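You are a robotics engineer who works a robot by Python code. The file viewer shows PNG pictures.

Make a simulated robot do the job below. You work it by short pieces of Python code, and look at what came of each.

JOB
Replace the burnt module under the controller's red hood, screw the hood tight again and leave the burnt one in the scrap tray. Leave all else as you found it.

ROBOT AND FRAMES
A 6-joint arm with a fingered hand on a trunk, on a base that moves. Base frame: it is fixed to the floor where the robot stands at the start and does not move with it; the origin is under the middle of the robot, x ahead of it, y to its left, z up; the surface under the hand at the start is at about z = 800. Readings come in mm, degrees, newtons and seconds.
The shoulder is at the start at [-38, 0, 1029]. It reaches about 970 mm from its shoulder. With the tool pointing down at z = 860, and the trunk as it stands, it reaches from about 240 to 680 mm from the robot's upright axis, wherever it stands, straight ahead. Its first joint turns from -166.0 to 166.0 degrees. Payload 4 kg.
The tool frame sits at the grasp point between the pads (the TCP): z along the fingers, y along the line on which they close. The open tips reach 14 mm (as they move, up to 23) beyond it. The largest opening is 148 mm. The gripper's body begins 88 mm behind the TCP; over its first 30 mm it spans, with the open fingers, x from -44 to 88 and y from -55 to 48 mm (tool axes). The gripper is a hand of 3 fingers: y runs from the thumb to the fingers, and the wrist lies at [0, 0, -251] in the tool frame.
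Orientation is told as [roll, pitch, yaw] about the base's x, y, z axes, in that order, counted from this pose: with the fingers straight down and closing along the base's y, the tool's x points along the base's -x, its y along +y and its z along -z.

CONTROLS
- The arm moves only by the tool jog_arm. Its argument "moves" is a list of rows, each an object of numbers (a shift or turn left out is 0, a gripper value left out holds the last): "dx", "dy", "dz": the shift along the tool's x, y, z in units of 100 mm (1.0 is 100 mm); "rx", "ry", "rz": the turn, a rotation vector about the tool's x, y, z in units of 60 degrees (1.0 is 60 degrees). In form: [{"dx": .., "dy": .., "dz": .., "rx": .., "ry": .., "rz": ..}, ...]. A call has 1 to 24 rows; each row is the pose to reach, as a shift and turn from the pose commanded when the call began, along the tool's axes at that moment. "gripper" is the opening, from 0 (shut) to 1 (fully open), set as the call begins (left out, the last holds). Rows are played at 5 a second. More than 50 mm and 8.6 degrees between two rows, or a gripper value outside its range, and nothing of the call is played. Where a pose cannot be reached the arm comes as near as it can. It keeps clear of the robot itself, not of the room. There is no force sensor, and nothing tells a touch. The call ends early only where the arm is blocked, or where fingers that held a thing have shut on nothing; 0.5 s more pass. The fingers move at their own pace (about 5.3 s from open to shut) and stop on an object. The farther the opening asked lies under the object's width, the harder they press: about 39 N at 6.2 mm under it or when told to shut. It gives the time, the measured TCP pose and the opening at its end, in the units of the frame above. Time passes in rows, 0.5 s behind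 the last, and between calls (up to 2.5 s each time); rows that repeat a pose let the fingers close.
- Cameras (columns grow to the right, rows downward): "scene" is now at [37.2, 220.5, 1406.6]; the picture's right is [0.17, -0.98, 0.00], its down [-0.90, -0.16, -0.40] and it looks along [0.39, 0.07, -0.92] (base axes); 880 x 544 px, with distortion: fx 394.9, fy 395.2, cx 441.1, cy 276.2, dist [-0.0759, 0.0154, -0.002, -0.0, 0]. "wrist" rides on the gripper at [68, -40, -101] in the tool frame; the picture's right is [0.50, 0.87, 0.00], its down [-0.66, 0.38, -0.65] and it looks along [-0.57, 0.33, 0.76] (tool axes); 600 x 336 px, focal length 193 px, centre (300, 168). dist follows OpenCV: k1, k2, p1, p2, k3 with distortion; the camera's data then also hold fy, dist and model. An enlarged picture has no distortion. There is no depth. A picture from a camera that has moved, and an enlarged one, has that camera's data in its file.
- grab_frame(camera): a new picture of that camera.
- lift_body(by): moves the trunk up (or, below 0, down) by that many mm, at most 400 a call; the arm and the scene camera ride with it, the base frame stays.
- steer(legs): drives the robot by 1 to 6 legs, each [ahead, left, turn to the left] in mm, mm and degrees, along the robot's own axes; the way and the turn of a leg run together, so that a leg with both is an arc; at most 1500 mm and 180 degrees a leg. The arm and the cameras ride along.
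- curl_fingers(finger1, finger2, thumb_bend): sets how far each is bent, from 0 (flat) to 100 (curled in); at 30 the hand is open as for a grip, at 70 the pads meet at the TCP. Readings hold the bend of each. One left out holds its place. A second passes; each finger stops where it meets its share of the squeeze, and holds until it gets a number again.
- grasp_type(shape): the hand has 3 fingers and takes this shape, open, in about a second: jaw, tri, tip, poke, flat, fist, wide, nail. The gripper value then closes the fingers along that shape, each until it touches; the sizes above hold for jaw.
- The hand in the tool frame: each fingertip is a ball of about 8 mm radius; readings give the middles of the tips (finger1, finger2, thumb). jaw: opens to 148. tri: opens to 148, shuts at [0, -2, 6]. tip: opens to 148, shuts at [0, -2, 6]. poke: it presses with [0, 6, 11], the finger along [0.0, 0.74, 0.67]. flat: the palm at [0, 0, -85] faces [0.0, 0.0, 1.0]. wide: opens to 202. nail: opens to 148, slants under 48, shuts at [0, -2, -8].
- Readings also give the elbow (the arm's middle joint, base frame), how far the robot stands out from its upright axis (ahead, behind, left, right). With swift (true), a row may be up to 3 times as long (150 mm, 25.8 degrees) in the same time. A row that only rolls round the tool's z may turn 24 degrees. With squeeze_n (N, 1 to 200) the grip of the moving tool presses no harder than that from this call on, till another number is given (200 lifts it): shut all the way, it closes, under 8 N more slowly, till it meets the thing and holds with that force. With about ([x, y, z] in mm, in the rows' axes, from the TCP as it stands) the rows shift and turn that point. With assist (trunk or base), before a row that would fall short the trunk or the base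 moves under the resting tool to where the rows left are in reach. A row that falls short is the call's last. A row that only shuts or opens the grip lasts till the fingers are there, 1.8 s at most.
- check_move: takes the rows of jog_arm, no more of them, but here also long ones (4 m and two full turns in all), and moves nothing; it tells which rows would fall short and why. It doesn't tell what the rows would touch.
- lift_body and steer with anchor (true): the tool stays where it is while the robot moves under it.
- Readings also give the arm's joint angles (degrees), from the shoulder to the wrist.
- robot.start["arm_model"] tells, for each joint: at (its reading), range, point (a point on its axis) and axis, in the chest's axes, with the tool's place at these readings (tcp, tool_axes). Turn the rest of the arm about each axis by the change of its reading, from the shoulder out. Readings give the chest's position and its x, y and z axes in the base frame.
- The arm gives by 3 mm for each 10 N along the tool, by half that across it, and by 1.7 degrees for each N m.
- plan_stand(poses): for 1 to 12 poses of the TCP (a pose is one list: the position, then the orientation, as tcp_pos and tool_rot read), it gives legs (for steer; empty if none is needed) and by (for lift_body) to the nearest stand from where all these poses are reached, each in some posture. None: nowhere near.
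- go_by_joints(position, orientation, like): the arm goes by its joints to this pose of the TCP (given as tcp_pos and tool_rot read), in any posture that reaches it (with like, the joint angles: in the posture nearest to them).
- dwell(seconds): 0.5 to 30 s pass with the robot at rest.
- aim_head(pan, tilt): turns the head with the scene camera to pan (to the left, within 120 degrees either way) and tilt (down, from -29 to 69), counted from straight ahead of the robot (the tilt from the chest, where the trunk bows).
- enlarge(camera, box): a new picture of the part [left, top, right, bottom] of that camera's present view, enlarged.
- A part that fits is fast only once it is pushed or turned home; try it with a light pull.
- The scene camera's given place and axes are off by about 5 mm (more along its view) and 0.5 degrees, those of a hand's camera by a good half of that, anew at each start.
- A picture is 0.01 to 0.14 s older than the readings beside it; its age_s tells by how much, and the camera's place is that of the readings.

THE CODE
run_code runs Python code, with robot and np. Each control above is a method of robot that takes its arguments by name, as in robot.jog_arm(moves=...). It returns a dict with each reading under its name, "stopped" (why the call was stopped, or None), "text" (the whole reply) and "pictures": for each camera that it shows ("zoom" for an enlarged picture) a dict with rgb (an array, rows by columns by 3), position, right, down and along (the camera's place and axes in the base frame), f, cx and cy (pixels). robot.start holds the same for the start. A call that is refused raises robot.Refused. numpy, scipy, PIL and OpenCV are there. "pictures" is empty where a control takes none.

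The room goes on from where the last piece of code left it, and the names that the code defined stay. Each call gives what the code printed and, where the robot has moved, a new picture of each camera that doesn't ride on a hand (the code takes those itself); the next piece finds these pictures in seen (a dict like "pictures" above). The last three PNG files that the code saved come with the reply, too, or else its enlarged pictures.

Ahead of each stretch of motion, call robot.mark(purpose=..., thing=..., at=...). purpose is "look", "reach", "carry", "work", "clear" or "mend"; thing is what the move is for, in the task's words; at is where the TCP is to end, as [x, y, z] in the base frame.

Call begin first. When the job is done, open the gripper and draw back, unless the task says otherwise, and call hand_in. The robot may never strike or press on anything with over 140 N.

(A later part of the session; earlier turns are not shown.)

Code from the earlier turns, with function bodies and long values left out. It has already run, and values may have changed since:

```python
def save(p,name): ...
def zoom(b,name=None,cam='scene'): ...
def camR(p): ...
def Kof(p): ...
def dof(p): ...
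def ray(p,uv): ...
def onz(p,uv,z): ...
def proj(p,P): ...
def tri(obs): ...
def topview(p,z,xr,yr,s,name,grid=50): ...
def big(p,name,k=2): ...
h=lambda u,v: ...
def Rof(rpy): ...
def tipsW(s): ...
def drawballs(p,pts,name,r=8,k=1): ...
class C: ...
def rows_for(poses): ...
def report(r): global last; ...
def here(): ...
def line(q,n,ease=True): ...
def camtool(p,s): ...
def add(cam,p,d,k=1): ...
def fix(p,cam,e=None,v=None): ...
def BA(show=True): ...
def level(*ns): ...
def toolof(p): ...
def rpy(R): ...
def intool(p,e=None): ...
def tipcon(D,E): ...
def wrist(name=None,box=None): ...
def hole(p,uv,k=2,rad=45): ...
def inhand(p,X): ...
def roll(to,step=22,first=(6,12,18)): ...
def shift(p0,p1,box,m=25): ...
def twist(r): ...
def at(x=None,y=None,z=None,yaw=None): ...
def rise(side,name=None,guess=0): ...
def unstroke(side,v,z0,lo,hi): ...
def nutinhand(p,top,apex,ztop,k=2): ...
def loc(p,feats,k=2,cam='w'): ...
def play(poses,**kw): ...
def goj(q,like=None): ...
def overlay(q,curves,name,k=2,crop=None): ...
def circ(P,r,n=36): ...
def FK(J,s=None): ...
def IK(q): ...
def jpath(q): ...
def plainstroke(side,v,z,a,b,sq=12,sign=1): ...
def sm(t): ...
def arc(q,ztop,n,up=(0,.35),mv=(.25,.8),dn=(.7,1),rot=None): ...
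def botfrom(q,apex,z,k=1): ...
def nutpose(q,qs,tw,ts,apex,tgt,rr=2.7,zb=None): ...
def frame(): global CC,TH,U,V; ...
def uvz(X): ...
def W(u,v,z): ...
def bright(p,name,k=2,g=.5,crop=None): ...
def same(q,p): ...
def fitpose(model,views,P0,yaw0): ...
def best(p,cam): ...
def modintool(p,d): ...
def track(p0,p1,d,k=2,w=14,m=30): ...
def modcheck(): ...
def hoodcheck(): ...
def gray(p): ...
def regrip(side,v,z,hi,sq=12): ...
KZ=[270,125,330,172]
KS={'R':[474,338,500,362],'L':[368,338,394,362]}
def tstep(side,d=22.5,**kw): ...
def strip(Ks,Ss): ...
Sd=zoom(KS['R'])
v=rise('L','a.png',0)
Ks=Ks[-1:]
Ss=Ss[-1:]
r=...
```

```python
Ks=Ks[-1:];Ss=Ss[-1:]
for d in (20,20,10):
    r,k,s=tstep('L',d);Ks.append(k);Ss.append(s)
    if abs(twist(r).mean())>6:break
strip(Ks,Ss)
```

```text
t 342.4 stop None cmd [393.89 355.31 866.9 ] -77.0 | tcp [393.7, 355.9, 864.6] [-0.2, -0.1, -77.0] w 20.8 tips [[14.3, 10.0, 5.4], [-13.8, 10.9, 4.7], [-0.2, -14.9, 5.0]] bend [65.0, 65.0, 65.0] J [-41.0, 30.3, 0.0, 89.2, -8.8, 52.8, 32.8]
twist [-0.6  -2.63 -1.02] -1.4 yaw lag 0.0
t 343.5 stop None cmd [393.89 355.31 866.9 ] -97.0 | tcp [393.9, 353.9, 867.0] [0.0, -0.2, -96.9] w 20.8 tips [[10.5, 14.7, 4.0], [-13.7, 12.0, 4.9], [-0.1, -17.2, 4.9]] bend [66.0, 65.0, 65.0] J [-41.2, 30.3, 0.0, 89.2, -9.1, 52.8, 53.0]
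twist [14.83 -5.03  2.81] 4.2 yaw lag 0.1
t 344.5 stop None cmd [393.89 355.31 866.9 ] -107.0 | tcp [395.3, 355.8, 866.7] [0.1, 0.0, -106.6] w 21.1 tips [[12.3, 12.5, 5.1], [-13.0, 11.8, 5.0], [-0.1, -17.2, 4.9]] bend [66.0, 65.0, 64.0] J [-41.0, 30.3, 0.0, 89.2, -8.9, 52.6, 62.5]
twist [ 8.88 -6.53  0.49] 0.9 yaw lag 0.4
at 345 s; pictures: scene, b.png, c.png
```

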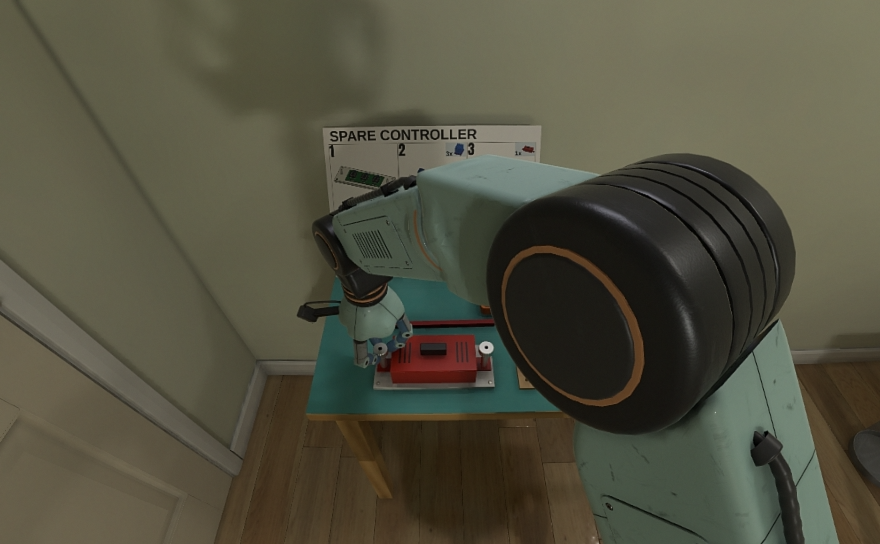

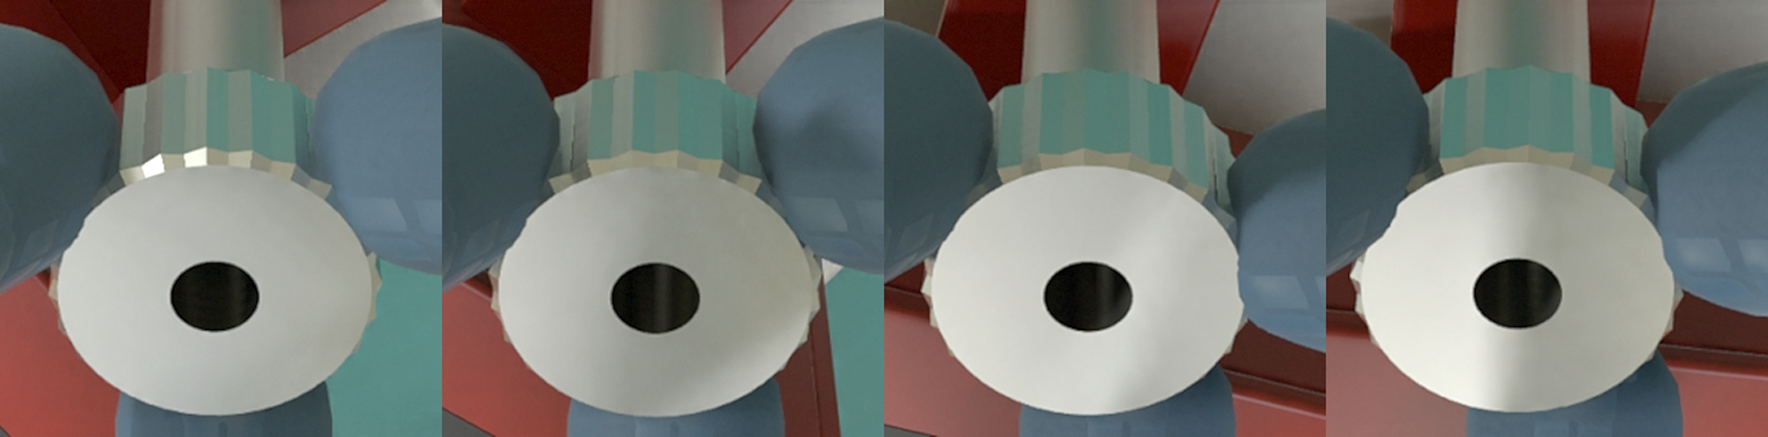

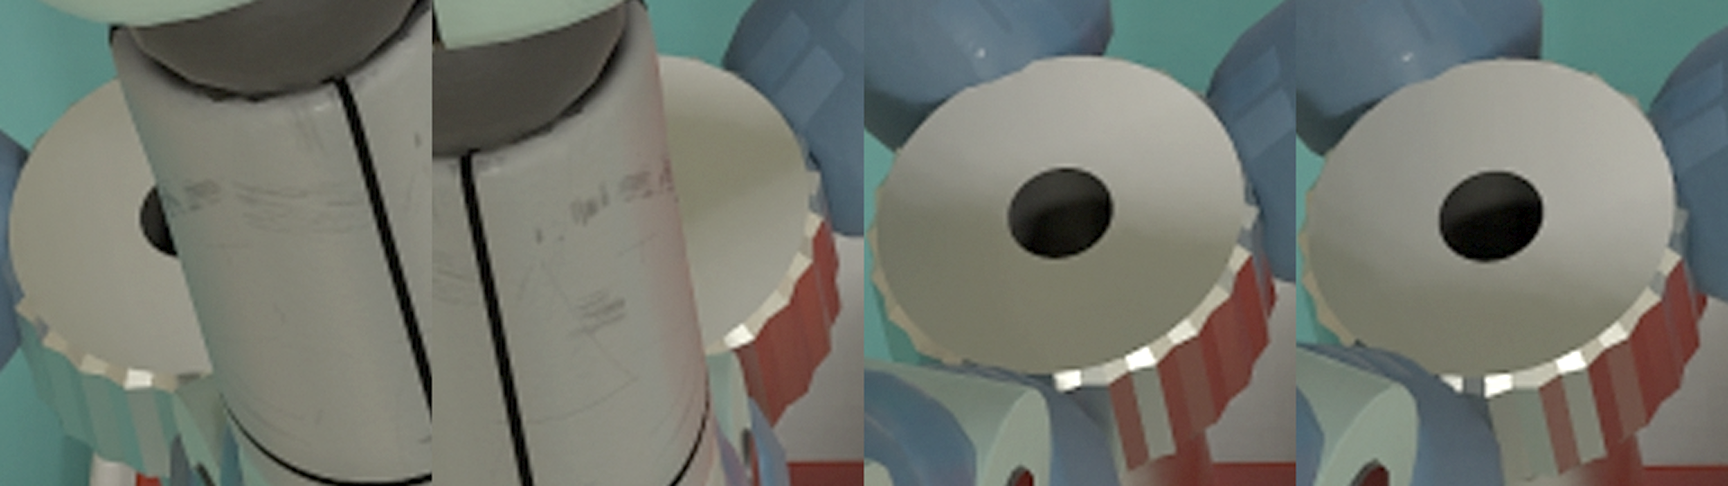

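```python
Sa=Ss[-1]
r=play([at(z=867.5)]*2,gripper=0.22)
r=play([here()],gripper=0,squeeze_n=16);print(twist(r))
Ks=[zoom(KZ,None,'wrist')];Ss=[Sa,zoom(KS['L'])]
for i in range(2):
    r,k,s=tstep('L',10);Ks.append(k);Ss.append(s)
    if abs(twist(r).mean())>9:break
strip(Ks,Ss)
```

```text
t 345.9 stop None cmd [393.89 355.31 867.5 ] -107.0 | tcp [393.6, 354.7, 868.1] [0.0, 0.1, -106.9] w 32.7 tips [[20.3, 11.9, 4.8], [-20.7, 11.5, 6.3], [0.0, -23.7, 6.4]] bend [62.0, 61.0, 61.0] J [-41.1, 30.2, 0.0, 89.3, -8.8, 52.7, 62.8]
t 347.1 stop None cmd [393.89 355.31 867.5 ] -107.0 | tcp [393.6, 354.3, 867.7] [0.0, 0.1, -106.9] w 20.8 tips [[15.1, 8.8, 5.1], [-14.7, 9.2, 6.3], [0.5, -16.7, 5.2]] bend [65.0, 65.0, 64.0] J [-41.0, 30.2, 0.0, 89.4, -8.8, 52.6, 62.8]
[-0.52 -0.3   0.67]
t 348.2 stop None cmd [393.89 355.31 867.5 ] -117.0 | tcp [393.8, 354.9, 866.6] [-0.2, -0.2, -116.8] w 20.9 tips [[15.4, 7.0, 4.3], [-15.0, 9.6, 5.0], [0.5, -16.7, 5.2]] bend [65.0, 66.0, 64.0] J [-40.9, 30.3, 0.0, 89.2, -8.7, 52.9, 72.6]
twist [-5.02 -2.2   0.69] -2.2 yaw lag 0.2
t 349.3 stop None cmd [393.89 355.31 867.5 ] -127.0 | tcp [393.3, 355.1, 867.3] [0.2, -0.2, -126.7] w 20.3 tips [[16.3, 5.3, 5.0], [-14.1, 10.6, 6.2], [0.5, -16.7, 5.2]] bend [66.0, 65.0, 64.0] J [-41.0, 30.4, 0.0, 89.0, -8.9, 53.0, 82.6]
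twist [-10.13  -5.92  -1.39] -5.8 yaw lag 0.3
at 349 s; pictures: scene, b.png, c.png
```

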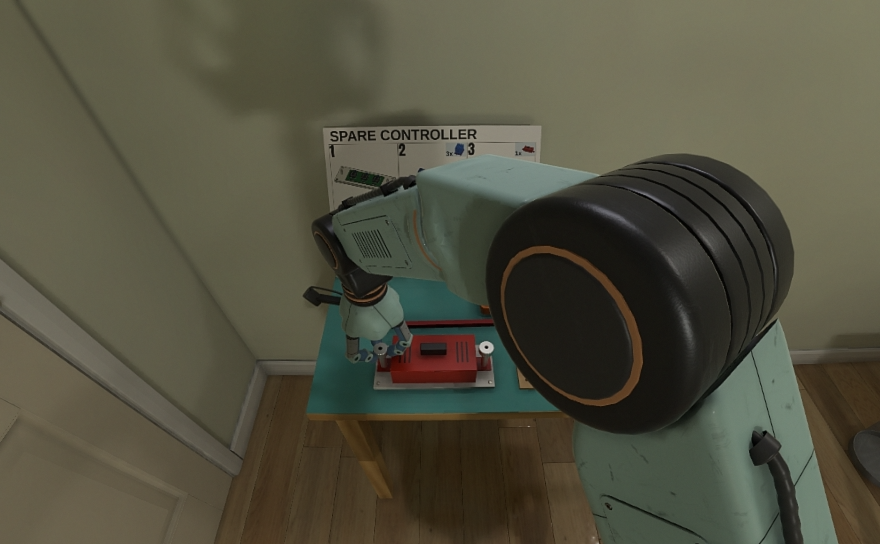

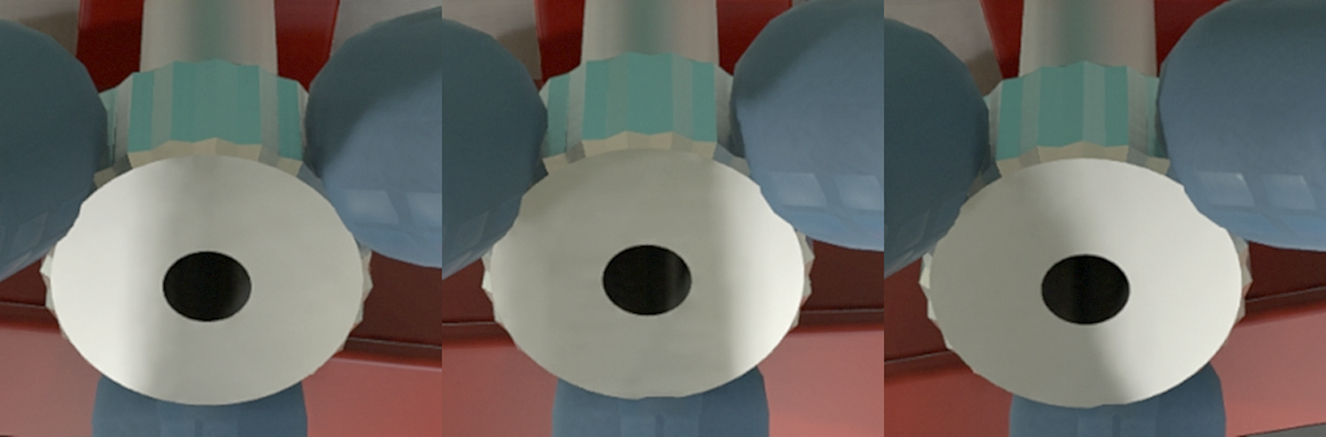

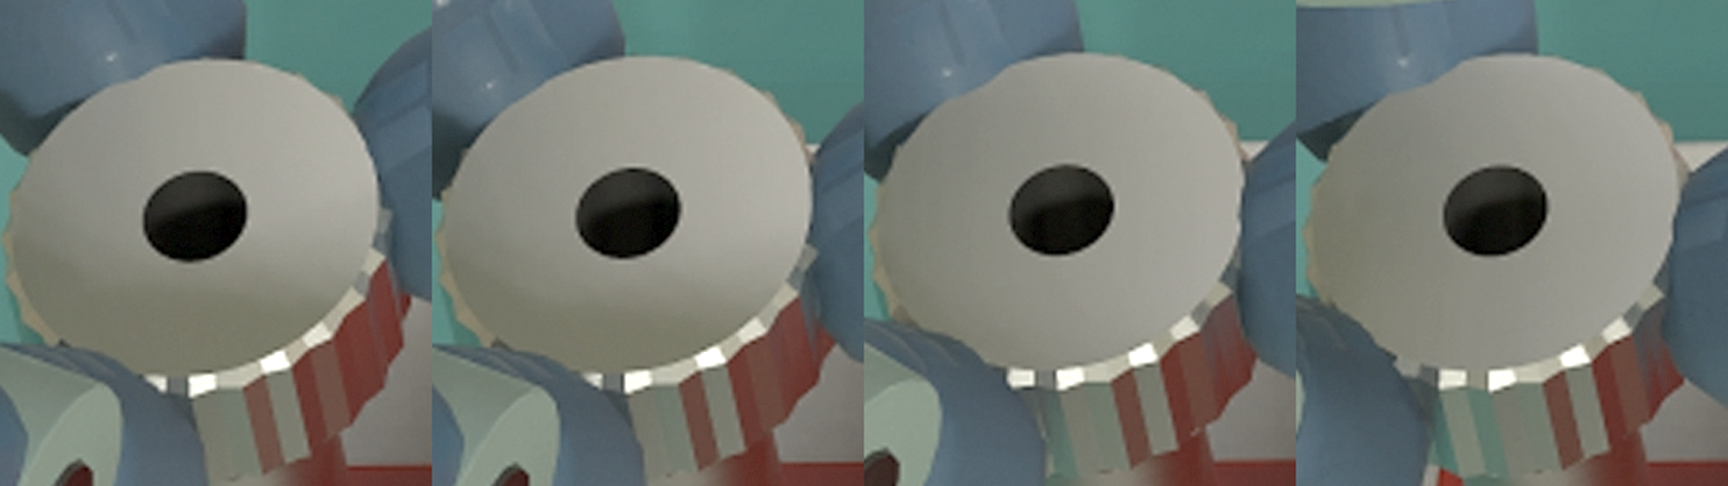

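```python
robot.mark(purpose='clear',thing='left thumb nut and controller',at=[380,60,1040])
r=play([here()]*3+[at(z=871),at(z=882),at(z=900)],gripper=0.27)
r=play(arc([380,60,1040,-100],1040,13,up=(0,.8),mv=(.12,1),dn=(.9,1)),gripper=1)
zoom([340,255,570,420],'a.png');rise('R',None,0);rise('L',None,0)
Se=zoom(KS['R']);Sf=zoom(KS['L'])
bright({'rgb':np.hstack([np.array(k['rgb'])[130:400,320:560] for k in (Sd,Se,Ss[-1],Sf)])},'c.png',1.6,.7)
zoom([365,320,505,400],'b.png');
```

```text
t 351.7 stop None cmd [393.89 355.31 900.  ] -127.0 | tcp [394.3, 356.0, 900.0] [0.1, 0.0, -126.9] w 40.5 tips [[24.1, 13.7, 5.9], [-24.0, 13.7, 5.5], [0.1, -28.7, 5.8]] bend [59.0, 59.0, 59.0] J [-41.5, 27.7, 0.0, 87.6, -8.6, 57.0, 82.6]
t 354.9 stop None cmd [ 380.   60. 1040.] -100.0 | tcp [379.3, 61.8, 1040.7] [-0.3, -0.1, -99.9] w 147.2 tips [[71.1, 41.2, 6.5], [-71.1, 41.3, 6.0], [-0.5, -81.9, 6.0]] bend [30.0, 30.0, 30.0] J [-9.6, -2.4, 0.0, 105.2, -2.0, 66.8, 20.3]
rise -0.02 side px -0.09 shift [0.23 0.61] 1.0 727 727
rise -0.03 side px 0.12 shift [-0.13  0.53] 1.0 741 736
at 355 s; pictures: scene, a.png, c.png, b.png
```

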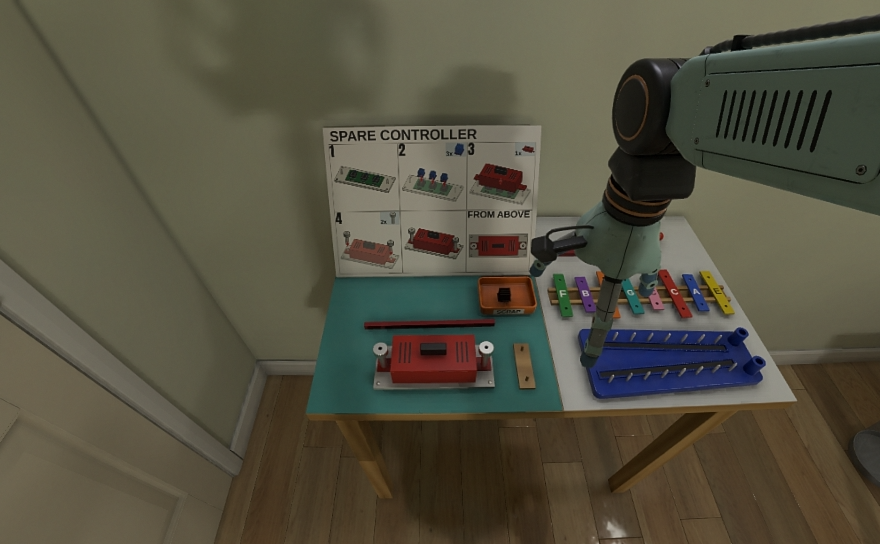

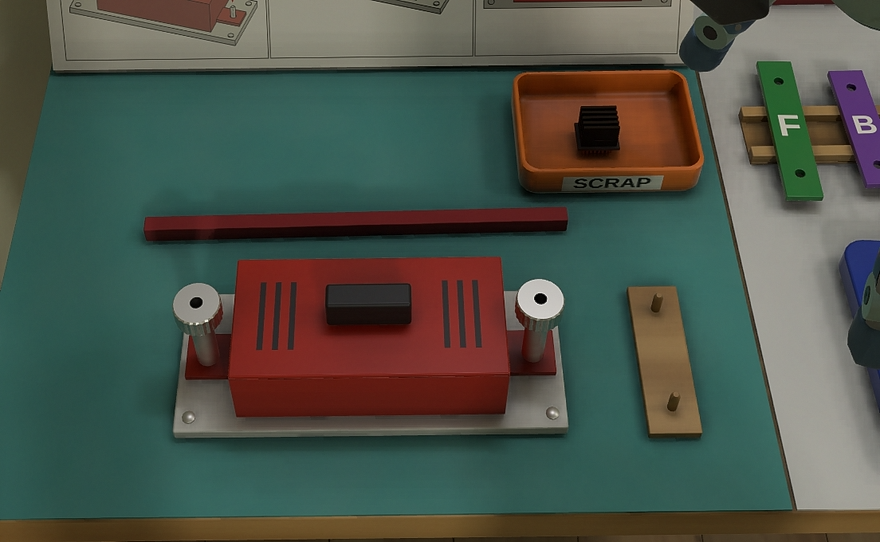

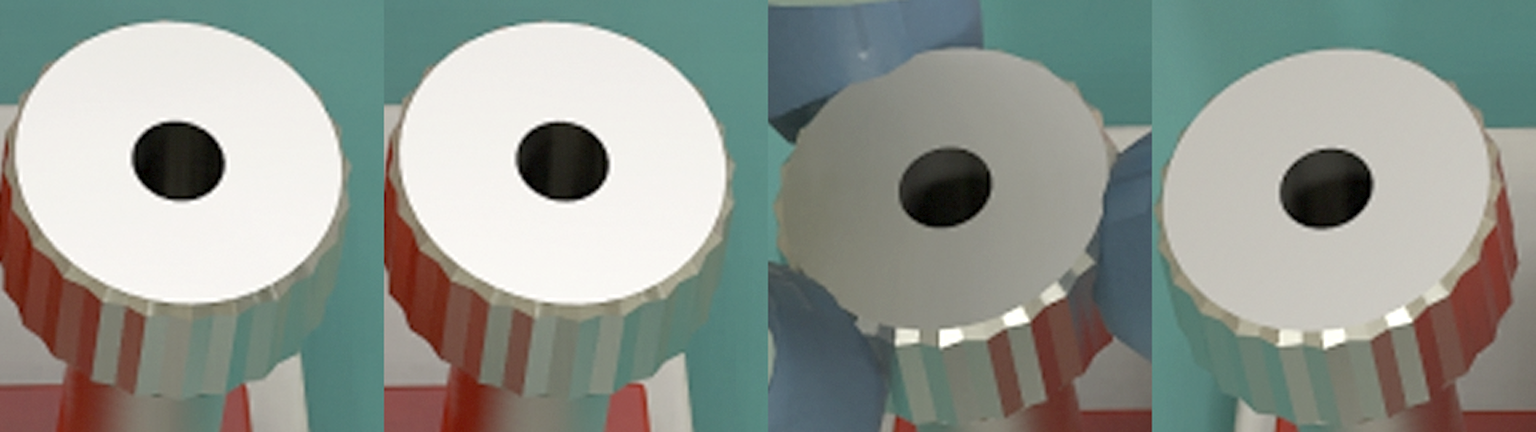

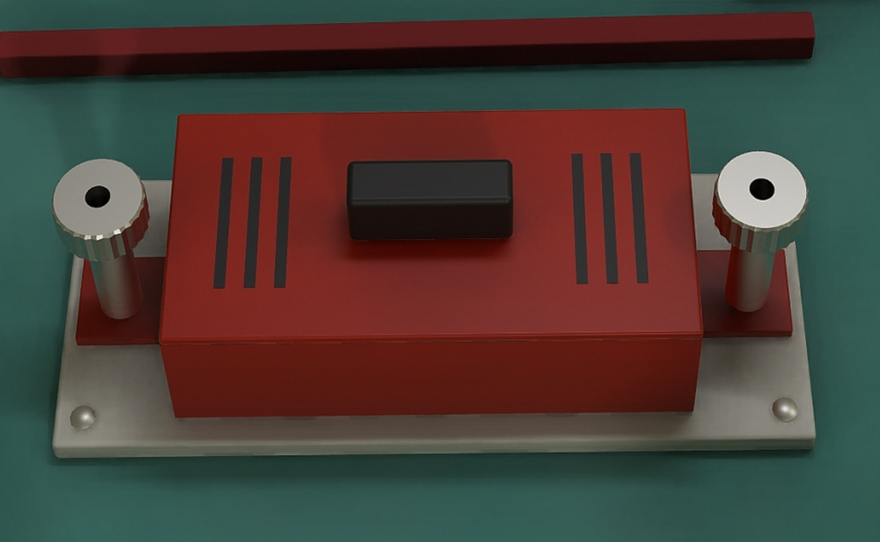

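Request:
hand_in()

```text
Handed in.
```

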